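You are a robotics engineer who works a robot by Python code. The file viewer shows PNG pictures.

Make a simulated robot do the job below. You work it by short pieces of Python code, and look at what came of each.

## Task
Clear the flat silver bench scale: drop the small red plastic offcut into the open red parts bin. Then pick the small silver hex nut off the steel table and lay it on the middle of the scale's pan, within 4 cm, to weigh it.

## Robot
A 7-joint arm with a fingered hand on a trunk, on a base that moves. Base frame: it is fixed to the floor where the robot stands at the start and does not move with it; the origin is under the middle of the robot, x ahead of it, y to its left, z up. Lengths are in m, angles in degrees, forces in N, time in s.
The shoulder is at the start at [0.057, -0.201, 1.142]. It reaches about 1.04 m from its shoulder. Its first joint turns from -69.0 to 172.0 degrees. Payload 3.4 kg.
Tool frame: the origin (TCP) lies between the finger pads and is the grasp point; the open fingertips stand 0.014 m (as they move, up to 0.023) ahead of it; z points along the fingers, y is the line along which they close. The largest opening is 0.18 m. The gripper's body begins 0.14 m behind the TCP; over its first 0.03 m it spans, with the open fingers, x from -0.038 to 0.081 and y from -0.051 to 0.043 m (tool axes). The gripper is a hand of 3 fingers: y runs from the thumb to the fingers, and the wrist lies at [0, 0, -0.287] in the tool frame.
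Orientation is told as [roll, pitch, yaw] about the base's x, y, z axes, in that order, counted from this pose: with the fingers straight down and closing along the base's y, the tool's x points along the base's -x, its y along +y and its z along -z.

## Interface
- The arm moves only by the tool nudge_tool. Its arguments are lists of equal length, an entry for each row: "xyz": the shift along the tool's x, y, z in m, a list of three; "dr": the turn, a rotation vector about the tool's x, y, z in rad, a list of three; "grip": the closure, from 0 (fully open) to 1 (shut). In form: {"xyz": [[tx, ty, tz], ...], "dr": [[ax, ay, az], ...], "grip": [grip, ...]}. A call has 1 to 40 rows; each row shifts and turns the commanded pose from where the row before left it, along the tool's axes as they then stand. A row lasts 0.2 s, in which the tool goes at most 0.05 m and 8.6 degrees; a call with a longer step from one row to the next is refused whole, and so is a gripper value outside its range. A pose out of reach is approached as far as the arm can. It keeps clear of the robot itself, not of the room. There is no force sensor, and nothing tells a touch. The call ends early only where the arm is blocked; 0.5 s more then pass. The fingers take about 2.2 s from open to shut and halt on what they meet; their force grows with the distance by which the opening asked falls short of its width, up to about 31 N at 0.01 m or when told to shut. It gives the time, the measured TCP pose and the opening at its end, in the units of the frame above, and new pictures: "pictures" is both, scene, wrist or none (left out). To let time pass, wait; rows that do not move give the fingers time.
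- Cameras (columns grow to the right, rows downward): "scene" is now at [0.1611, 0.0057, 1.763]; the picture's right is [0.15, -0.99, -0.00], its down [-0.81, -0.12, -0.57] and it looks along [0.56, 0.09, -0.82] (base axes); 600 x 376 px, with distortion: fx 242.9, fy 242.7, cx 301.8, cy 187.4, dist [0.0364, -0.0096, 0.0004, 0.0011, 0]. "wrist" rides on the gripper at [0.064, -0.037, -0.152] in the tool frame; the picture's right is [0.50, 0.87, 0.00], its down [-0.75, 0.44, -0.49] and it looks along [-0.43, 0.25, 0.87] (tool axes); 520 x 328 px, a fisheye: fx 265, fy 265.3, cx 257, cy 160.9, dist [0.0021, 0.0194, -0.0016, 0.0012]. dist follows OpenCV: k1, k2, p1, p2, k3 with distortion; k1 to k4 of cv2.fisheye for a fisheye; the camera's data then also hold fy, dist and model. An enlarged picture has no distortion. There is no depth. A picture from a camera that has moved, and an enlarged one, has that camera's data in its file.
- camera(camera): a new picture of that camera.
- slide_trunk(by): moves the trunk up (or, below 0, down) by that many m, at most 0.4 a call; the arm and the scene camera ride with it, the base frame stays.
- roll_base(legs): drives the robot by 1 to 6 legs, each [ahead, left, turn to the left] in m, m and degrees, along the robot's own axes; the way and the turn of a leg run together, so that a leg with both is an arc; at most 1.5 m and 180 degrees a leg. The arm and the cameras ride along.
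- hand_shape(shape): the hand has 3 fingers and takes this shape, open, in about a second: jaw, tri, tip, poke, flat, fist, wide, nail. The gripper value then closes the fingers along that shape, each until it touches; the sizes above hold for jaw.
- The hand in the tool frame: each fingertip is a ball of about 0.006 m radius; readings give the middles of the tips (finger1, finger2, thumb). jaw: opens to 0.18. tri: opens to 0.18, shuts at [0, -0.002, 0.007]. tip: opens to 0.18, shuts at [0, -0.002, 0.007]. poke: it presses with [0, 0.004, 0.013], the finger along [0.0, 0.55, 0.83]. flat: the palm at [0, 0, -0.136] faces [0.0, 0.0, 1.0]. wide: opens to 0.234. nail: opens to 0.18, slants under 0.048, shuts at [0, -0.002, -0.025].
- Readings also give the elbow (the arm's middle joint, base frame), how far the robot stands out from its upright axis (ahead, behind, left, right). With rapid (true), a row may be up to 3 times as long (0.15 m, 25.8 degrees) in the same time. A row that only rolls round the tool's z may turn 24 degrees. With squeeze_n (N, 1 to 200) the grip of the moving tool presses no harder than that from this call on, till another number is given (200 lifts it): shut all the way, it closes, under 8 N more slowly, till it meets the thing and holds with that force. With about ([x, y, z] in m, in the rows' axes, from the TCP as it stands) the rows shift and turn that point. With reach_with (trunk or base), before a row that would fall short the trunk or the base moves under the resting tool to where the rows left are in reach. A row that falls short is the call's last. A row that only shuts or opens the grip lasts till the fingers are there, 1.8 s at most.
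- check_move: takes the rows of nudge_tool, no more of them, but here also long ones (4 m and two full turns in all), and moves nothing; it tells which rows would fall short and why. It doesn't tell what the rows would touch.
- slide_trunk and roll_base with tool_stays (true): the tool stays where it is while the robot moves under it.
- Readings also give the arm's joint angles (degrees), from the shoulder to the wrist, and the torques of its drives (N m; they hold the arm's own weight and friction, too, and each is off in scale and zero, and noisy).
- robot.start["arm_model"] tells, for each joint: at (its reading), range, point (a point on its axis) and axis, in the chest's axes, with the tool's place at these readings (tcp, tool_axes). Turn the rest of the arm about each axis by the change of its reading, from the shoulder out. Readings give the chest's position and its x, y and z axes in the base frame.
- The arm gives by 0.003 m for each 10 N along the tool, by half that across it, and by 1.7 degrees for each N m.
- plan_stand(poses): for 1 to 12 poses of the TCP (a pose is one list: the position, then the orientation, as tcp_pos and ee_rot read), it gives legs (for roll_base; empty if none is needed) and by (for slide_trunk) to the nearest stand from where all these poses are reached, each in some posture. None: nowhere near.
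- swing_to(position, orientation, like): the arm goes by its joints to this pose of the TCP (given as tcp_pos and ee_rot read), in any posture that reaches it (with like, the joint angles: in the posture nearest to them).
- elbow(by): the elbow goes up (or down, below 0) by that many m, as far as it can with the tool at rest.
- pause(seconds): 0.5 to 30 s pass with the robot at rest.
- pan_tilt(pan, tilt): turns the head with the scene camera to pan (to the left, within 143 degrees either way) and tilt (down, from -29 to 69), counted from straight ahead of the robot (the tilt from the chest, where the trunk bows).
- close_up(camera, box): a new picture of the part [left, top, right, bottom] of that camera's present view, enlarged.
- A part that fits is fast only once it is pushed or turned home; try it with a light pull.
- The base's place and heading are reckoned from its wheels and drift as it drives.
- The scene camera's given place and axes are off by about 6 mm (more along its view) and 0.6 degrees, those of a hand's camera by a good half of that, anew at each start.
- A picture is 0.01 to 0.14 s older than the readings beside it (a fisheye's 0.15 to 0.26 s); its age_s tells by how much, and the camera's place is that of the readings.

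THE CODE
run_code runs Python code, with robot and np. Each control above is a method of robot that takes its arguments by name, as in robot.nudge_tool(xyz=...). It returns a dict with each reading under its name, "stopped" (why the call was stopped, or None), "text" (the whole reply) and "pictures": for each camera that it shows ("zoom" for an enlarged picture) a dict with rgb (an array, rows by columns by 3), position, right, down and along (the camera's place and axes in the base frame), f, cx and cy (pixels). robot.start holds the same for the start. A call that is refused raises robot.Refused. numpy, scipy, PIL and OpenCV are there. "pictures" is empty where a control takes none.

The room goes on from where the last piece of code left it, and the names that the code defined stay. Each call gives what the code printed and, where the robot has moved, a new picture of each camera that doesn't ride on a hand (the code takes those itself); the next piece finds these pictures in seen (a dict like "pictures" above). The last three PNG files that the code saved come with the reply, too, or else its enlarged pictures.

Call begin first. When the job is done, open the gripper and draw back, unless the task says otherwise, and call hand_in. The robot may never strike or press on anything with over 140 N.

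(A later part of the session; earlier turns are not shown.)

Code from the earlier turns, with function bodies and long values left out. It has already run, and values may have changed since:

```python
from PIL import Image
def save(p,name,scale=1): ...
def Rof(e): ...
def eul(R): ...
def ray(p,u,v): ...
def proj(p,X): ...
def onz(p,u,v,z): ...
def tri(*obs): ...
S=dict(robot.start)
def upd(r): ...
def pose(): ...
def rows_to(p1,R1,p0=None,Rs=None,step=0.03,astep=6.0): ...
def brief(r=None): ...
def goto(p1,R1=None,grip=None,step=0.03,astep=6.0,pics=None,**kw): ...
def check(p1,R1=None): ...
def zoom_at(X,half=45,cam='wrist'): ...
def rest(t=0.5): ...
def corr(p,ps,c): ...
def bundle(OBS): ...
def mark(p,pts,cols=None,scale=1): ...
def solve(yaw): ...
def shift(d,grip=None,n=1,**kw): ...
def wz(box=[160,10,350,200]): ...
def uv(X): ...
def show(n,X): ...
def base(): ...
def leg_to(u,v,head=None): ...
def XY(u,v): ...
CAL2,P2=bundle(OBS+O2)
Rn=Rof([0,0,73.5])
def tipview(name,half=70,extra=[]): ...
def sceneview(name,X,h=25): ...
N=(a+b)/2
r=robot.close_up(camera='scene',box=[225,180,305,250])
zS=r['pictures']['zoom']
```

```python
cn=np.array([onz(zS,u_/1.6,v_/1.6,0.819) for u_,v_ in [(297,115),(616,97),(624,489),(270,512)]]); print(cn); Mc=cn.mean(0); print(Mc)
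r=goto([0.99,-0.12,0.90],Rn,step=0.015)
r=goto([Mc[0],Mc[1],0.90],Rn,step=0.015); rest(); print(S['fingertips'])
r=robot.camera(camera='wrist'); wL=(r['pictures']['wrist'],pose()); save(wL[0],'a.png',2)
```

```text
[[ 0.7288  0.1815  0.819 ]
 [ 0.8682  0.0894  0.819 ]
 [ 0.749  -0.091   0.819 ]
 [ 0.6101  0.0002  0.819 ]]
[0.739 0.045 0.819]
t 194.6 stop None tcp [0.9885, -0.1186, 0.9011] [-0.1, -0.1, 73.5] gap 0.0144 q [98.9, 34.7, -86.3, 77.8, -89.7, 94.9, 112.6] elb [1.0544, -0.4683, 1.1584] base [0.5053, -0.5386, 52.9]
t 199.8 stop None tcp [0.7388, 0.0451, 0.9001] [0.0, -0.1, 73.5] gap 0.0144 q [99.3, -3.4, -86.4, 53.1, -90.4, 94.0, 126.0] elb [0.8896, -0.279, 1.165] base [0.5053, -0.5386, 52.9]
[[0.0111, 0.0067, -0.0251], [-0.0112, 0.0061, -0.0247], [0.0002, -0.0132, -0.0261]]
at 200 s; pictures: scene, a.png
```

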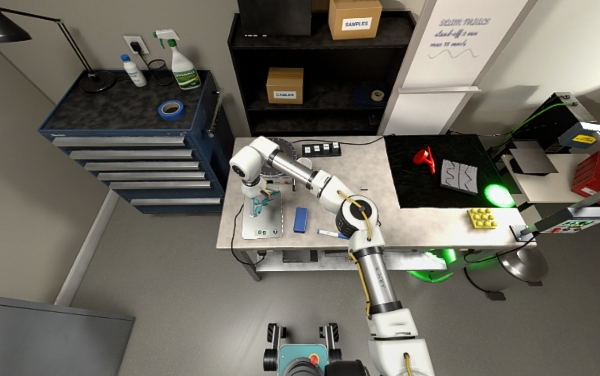

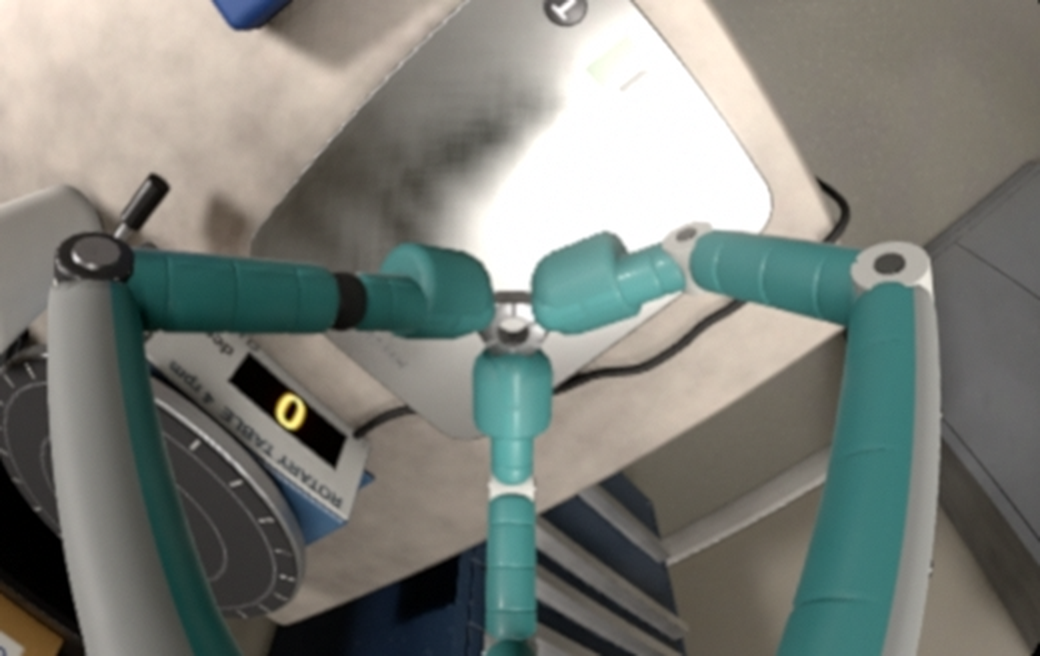

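```python
wl=corr(*wL,CAL2)
e1=cn[1]-cn[0]; e1/=np.linalg.norm(e1); e2=cn[0]-cn[3]; e2/=np.linalg.norm(e2)
E={k:np.array([onz(wl,u_/2,v_/2,0.821) for u_,v_ in pts]) for k,pts in dict(right=[(272,213),(360,112),(460,10)],left=[(560,385),(600,360),(640,322)],far=[(335,352),(380,388),(420,416)],near=[(640,15),(700,92),(755,168)]).items()}
for k,X in E.items(): print(k,(X-Mc)@(e1 if k in('right','left') else e2))
M=Mc+e1*(np.mean((E['right']-Mc)@e1)+np.mean((E['left']-Mc)@e1))/2+e2*(np.mean((E['far']-Mc)@e2)+np.mean((E['near']-Mc)@e2))/2
print(M)
r=goto([M[0],M[1],0.815],Rn,step=0.01); rest(); brief(); print(S['joint torques'])
zs_=sceneview('a.png',M+[0,0,0.0],h=30)
save(robot.camera(camera='wrist')['pictures']['wrist'],'b.png',2)
```

```text
right [0.0815 0.0803 0.0803]
left [-0.0882 -0.09   -0.0857]
far [0.128  0.1279 0.1261]
near [-0.0944 -0.0939 -0.0944]
[0.7451 0.0609 0.819 ]
t 202.5 stop None tcp [0.7464, 0.0622, 0.8157] [0.0, -0.1, 73.5] gap 0.0146 q [93.0, -5.7, -89.6, 47.0, -93.5, 87.7, 122.3] elb [0.8688, -0.2757, 1.1222] base [0.5053, -0.5386, 52.9]
t 203.0 stop None tcp [0.7463, 0.0621, 0.8155] [0.0, -0.1, 73.5] gap 0.0146 q [92.9, -5.7, -89.7, 47.1, -93.6, 87.7, 122.3] elb [0.8688, -0.2757, 1.1222] base [0.5053, -0.5386, 52.9]
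[32.64, -1.53, 6.01, 1.03, 0.91, 0.35, -0.37]
at 203 s; pictures: scene, a.png, b.png
```

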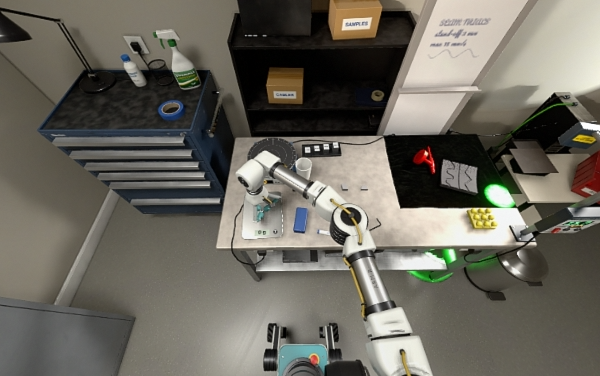

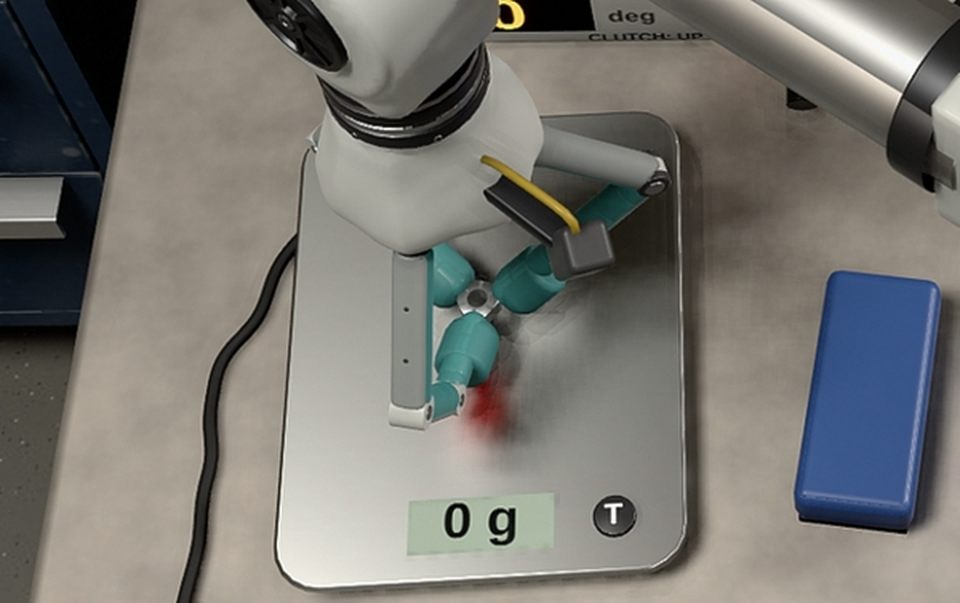

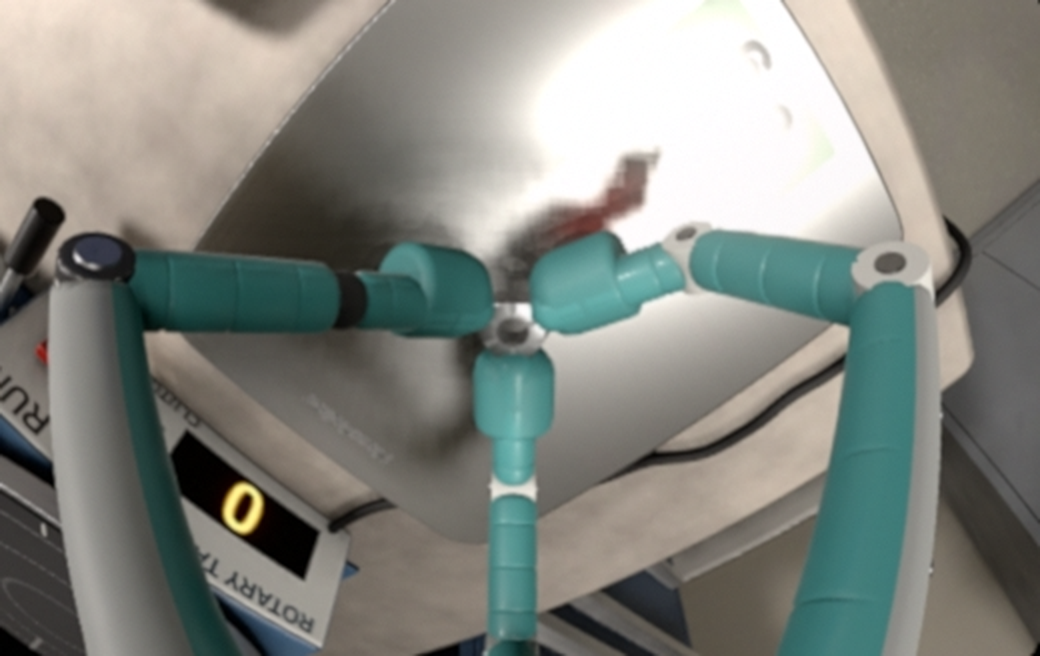

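```python
def disp():
    s=robot.close_up(camera='scene',box=[240,200,290,242])['pictures']['zoom']; return np.asarray(s['rgb'])
ims=[]
r=shift([-0.001,-0.001,-0.010],n=3); rest(); print(S['tcp_pos'],S['joint torques']); ims.append(disp()); t0=S['joint torques'][0]
for i in range(3):
    r=shift([0,0,-0.0017]); rest(); print(S['tcp_pos'],S['joint torques'],S['fingertips']); ims.append(disp())
    if S['joint torques'][0]<t0-1.0: break
while len(ims)<4: ims.append(ims[0]*0)
Image.fromarray(np.vstack([np.hstack(ims[:2]),np.hstack(ims[2:])]).astype(np.uint8)).save('a.png')
```

```text
t 203.9 stop None tcp [0.7461, 0.0621, 0.8057] [0.0, -0.1, 73.4] gap 0.0146 q [92.3, -5.6, -90.0, 47.2, -93.9, 87.0, 122.4] elb [0.8722, -0.2721, 1.1144] base [0.5053, -0.5386, 52.9]
[0.7459, 0.062, 0.8054] [32.44, -2.71, 5.93, 0.53, 0.91, 0.36, -0.37]
t 205.0 stop None tcp [0.7469, 0.0616, 0.8048] [0.0, -0.1, 73.5] gap 0.0146 q [92.1, -5.6, -90.1, 47.2, -94.0, 86.9, 122.4] elb [0.8703, -0.2763, 1.1134] base [0.5053, -0.5386, 52.9]
[0.7469, 0.0615, 0.8046] [32.59, -1.8, 6.11, 0.66, 0.85, 0.37, -0.39] [[0.0106, 0.0055, -0.025], [-0.0113, 0.0064, -0.0243], [-0.0002, -0.0133, -0.0257]]
t 206.1 stop None tcp [0.747, 0.0601, 0.8016] [0.0, -0.1, 73.5] gap 0.0146 q [91.9, -5.7, -90.1, 47.1, -94.0, 86.7, 122.3] elb [0.8733, -0.273, 1.1132] base [0.5053, -0.5386, 52.9]
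[0.7469, 0.06, 0.8014] [32.41, -2.17, 6.31, 0.62, 0.9, 0.38, -0.35] [[0.0106, 0.0055, -0.025], [-0.0113, 0.0064, -0.0243], [-0.0002, -0.0133, -0.0257]]
t 207.2 stop None tcp [0.7461, 0.063, 0.8001] [0.0, -0.1, 73.5] gap 0.0146 q [91.9, -5.7, -90.2, 46.9, -94.1, 86.6, 122.3] elb [0.871, -0.2756, 1.1107] base [0.5053, -0.5386, 52.9]
[0.746, 0.0631, 0.7998] [32.19, -2.53, 6.43, 0.65, 0.9, 0.36, -0.35] [[0.0106, 0.0055, -0.025], [-0.0113, 0.0064, -0.0243], [-0.0002, -0.0133, -0.0257]]
at 208 s; pictures: scene, a.png
```

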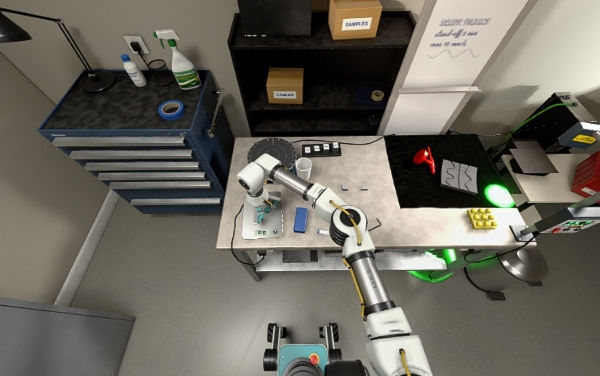

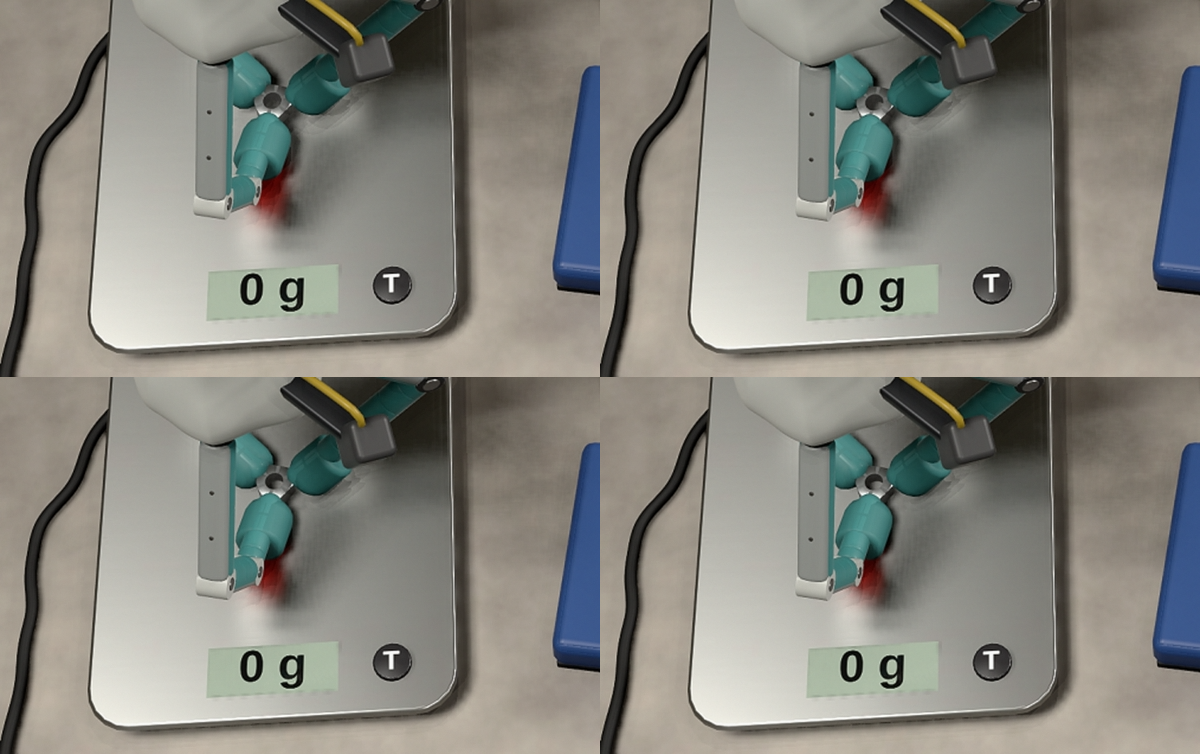

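```python
ref=disp()[265:315,212:335].astype(float); ims=[]
for i in range(4):
    r=shift([0,0,-0.001]); rest(); im=disp(); ims.append(im); df=np.abs(im[265:315,212:335]-ref).mean()
    print(S['tcp_pos'],S['joint torques'],S['fingertips'],df)
    if df>12 or S['joint torques'][0]<t0-1.2: break
while len(ims)<4: ims.append(ims[0]*0)
Image.fromarray(np.vstack([np.hstack(ims[:2]),np.hstack(ims[2:])]).astype(np.uint8)).save('a.png')
```

```text
t 208.5 stop None tcp [0.7459, 0.0608, 0.7995] [0.0, -0.1, 73.4] gap 0.0147 q [91.7, -5.7, -90.2, 47.0, -94.1, 86.5, 122.4] elb [0.871, -0.2756, 1.1107] base [0.5053, -0.5386, 52.9]
[0.7458, 0.0609, 0.7996] [33.0, -3.04, 6.02, 0.39, 0.9, 0.26, -0.41] [[0.0106, 0.0047, -0.0252], [-0.0113, 0.0064, -0.0243], [-0.0002, -0.0133, -0.0257]] 39.38168021680217
at 209 s; pictures: scene, a.png
```

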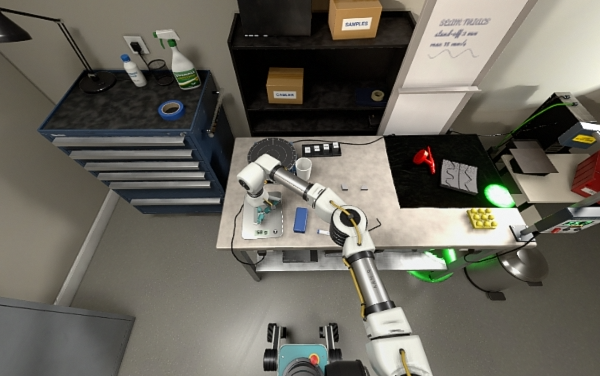

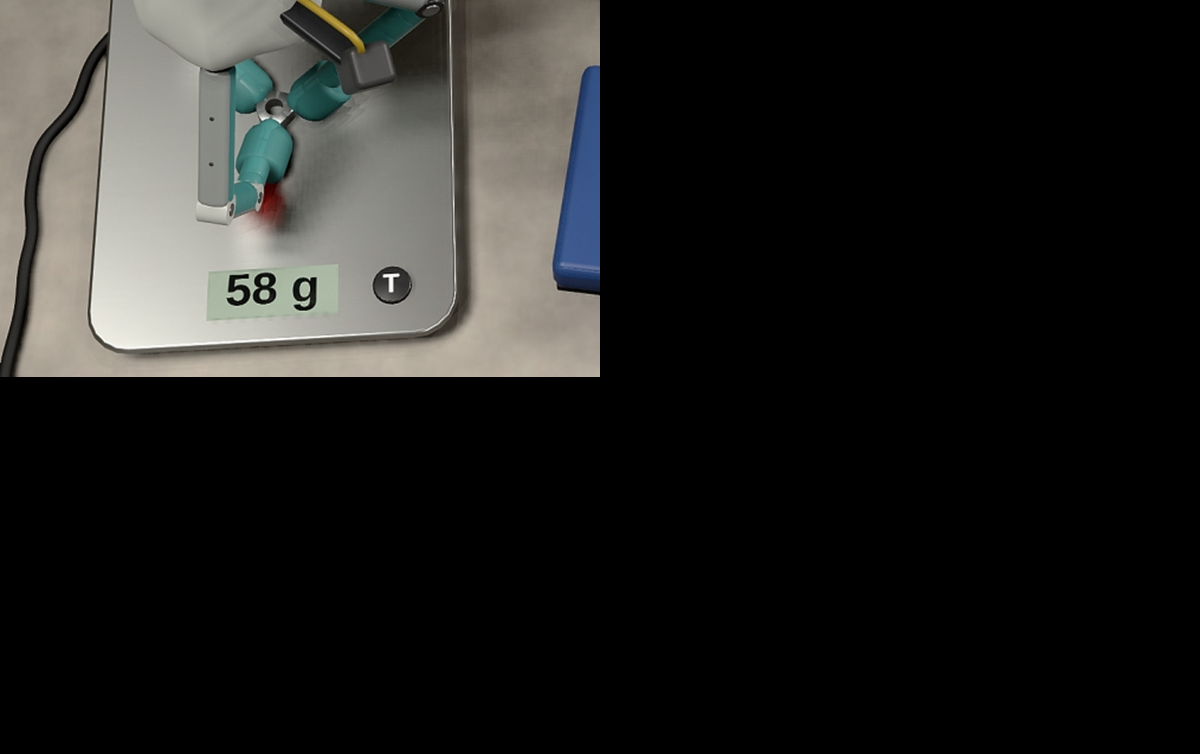

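```python
r=shift([0,0,0],grip=0.84); rest(); print(S['fingertips']); ims=[disp()]
r=shift([0,0,0.032],n=4); rest(); ims.append(disp())
r=shift([0,0,0.12],n=6); rest()
Image.fromarray(np.hstack(ims).astype(np.uint8)).save('a.png')
r=shift([0,0,0],grip=0.0); rest()
r=robot.camera(camera='wrist'); wM=(r['pictures']['wrist'],pose()); save(wM[0],'b.png',2)
```

```text
t 210.4 stop None tcp [0.7444, 0.0621, 0.8007] [-0.1, -0.1, 73.5] gap 0.0298 q [91.8, -5.8, -90.2, 47.0, -94.1, 86.6, 122.4] elb [0.871, -0.2756, 1.1107] base [0.5053, -0.5386, 52.9]
[[0.0179, 0.0099, -0.0249], [-0.0192, 0.0097, -0.0255], [0.0004, -0.0223, -0.0251]]
t 212.3 stop None tcp [0.746, 0.061, 0.8315] [0.0, -0.1, 73.4] gap 0.0284 q [94.2, -5.4, -89.1, 48.0, -92.9, 88.9, 122.8] elb [0.8731, -0.2761, 1.1282] base [0.5053, -0.5386, 52.9]
t 214.4 stop None tcp [0.7463, 0.0601, 0.9509] [0.0, -0.1, 73.5] gap 0.0284 q [103.5, -6.2, -84.9, 45.8, -88.5, 97.5, 121.9] elb [0.8675, -0.2748, 1.1933] base [0.5053, -0.5386, 52.9]
t 216.9 stop None tcp [0.7464, 0.0601, 0.9514] [0.0, -0.1, 73.5] gap 0.1794 q [103.5, -6.2, -84.9, 45.8, -88.5, 97.5, 121.9] elb [0.8675, -0.2741, 1.1956] base [0.5053, -0.5386, 52.9]
at 217 s; pictures: scene, a.png, b.png
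```

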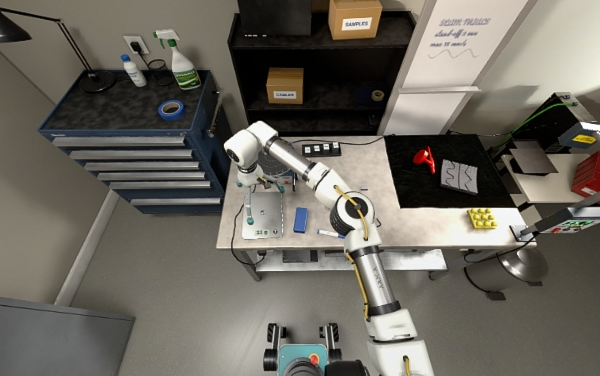

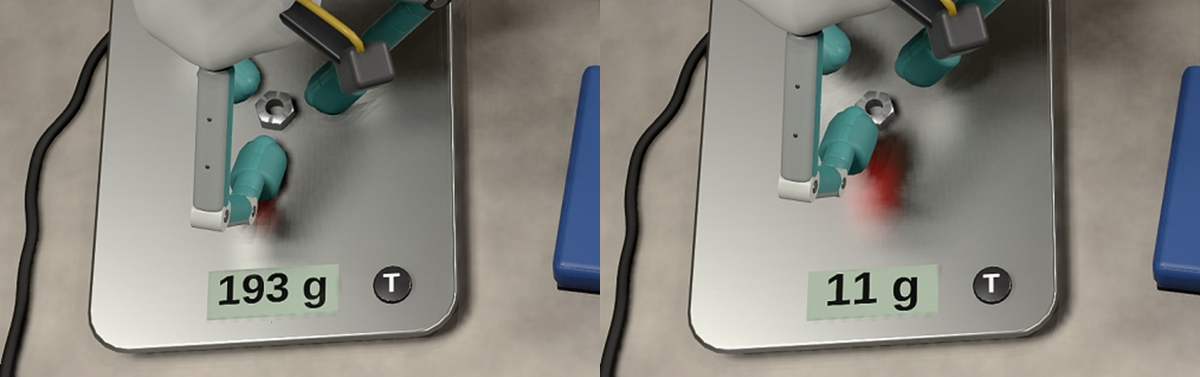

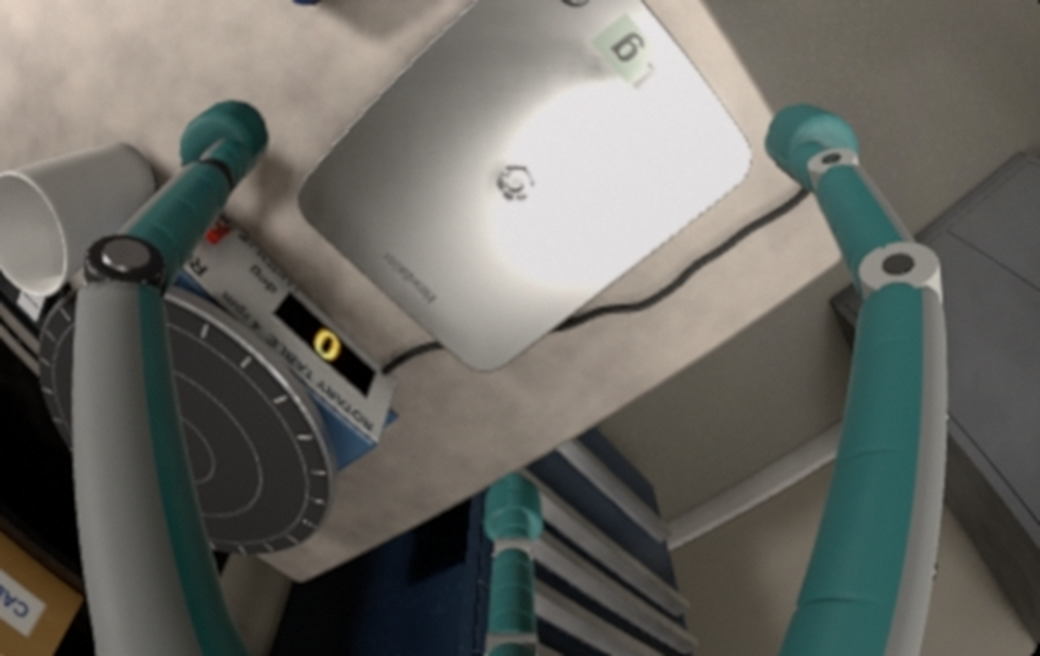

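```python
t=XY(0.85,0.30); r=goto([t[0],t[1],1.03],Rn,step=0.025); rest(2.0)
r=robot.close_up(camera='scene',box=[225,180,305,250]); zT=r['pictures']['zoom']; save(zT,'a.png',1.6)
r=robot.close_up(camera='scene',box=[210,120,420,255]); save(r['pictures']['zoom'],'b.png',1.8)
upd(robot.pan_tilt(pan=-55,tilt=40)); rest()
s=robot.camera(camera='scene')['pictures']['scene']; u,v=proj(s,[2.33,-0.73,0.7])
save(robot.close_up(camera='scene',box=[u-45,v-35,u+45,v+35])['pictures']['zoom'],'c.png',1.4)
upd(robot.pan_tilt(pan=0,tilt=58))
```

```text
t 220.9 stop None tcp [0.8689, -0.2315, 1.0299] [0.2, 0.1, 73.4] gap 0.1795 q [113.2, 41.1, -84.6, 104.7, -73.8, 102.1, 135.4] elb [1.0594, -0.5207, 1.2358] base [0.5052, -0.5386, 52.9]
at 227 s; pictures: scene, a.png, b.png, c.png
```

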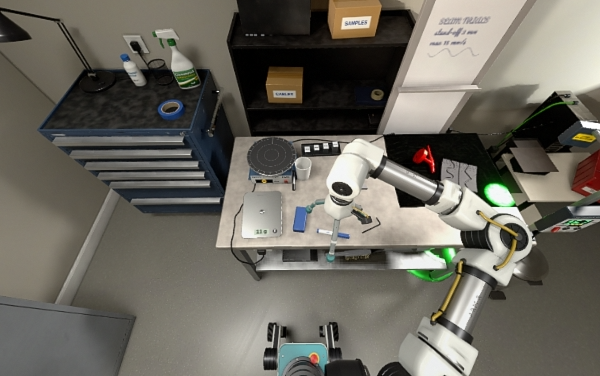

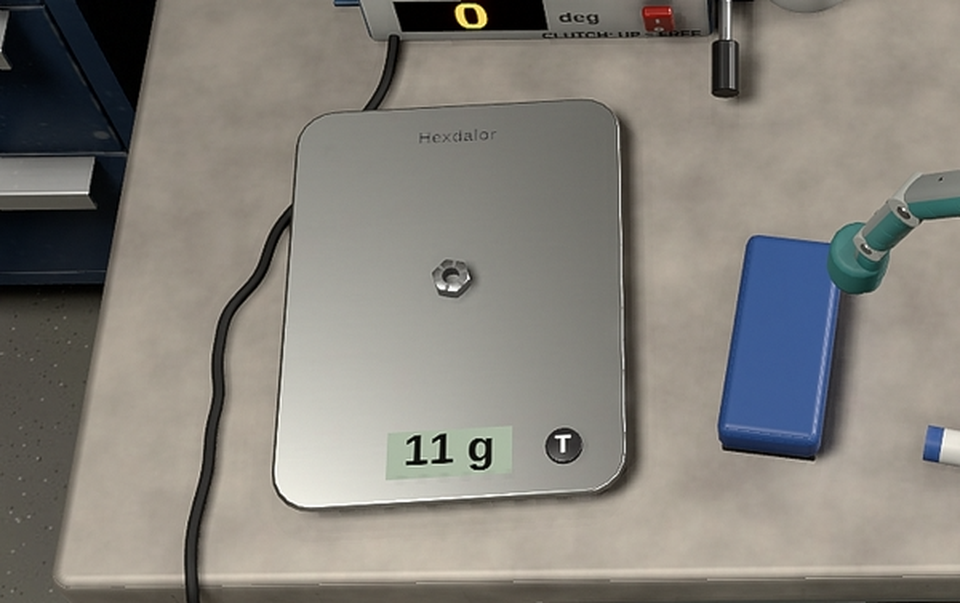

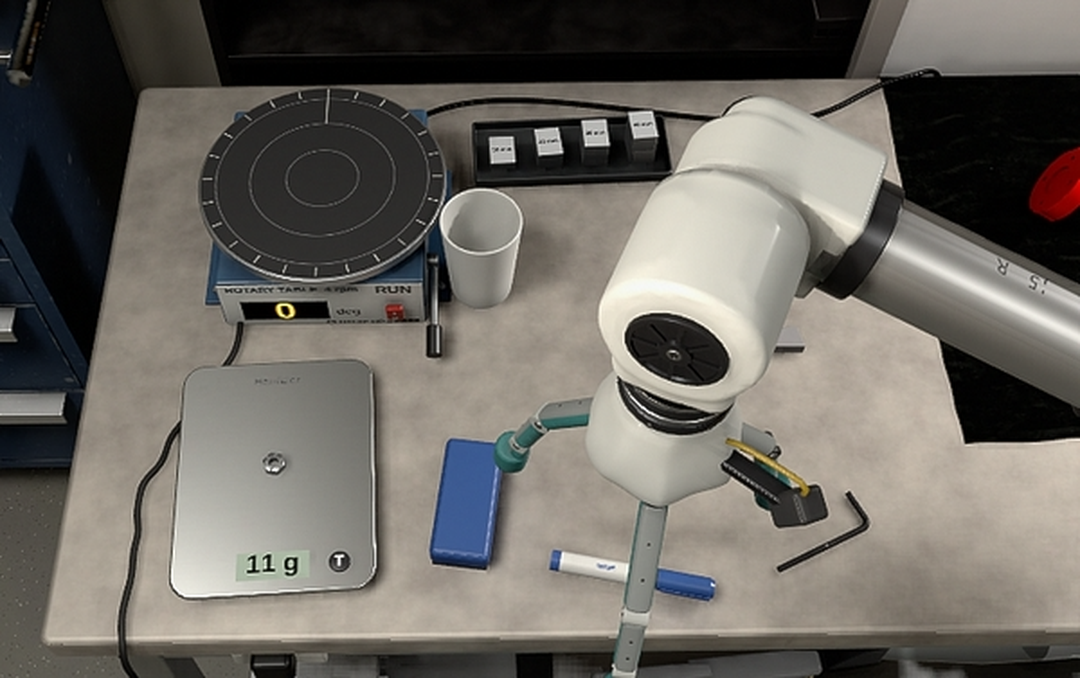

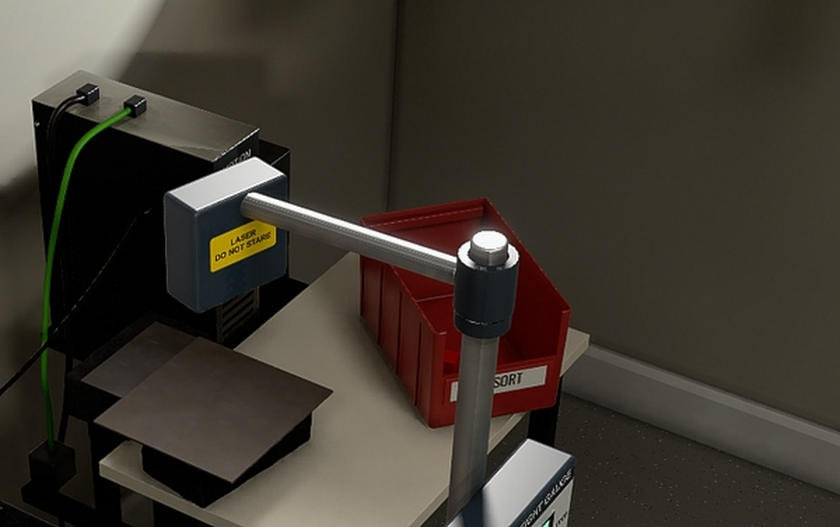

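```python
cn2=np.array([onz(zT,u_/1.6,v_/1.6,0.819) for u_,v_ in [(298,115),(617,97),(625,489),(271,512)]])
nn=onz(zT,451/1.6,275/1.6,0.827); print('scene offset',np.linalg.norm((nn-cn2.mean(0))[:2]))
nw=onz(corr(*wM,CAL2),514/2,183/2,0.828); print('wrist offset',np.linalg.norm((nw-M)[:2]))
brief()
```

```text
scene offset 0.005718867954923389
wrist offset 0.0020070332701908364
t 226.7 stop None tcp [0.8689, -0.2317, 1.0299] [0.1, 0.2, 73.5] gap 0.1795 q [113.1, 41.1, -84.6, 104.7, -73.8, 102.2, 135.4] elb [1.0624, -0.5183, 1.2348] base [0.5053, -0.5386, 52.9]
at 227 s; pictures: none, as the robot has not moved
```

Request:
hand_in()

```text
Handed in.
```

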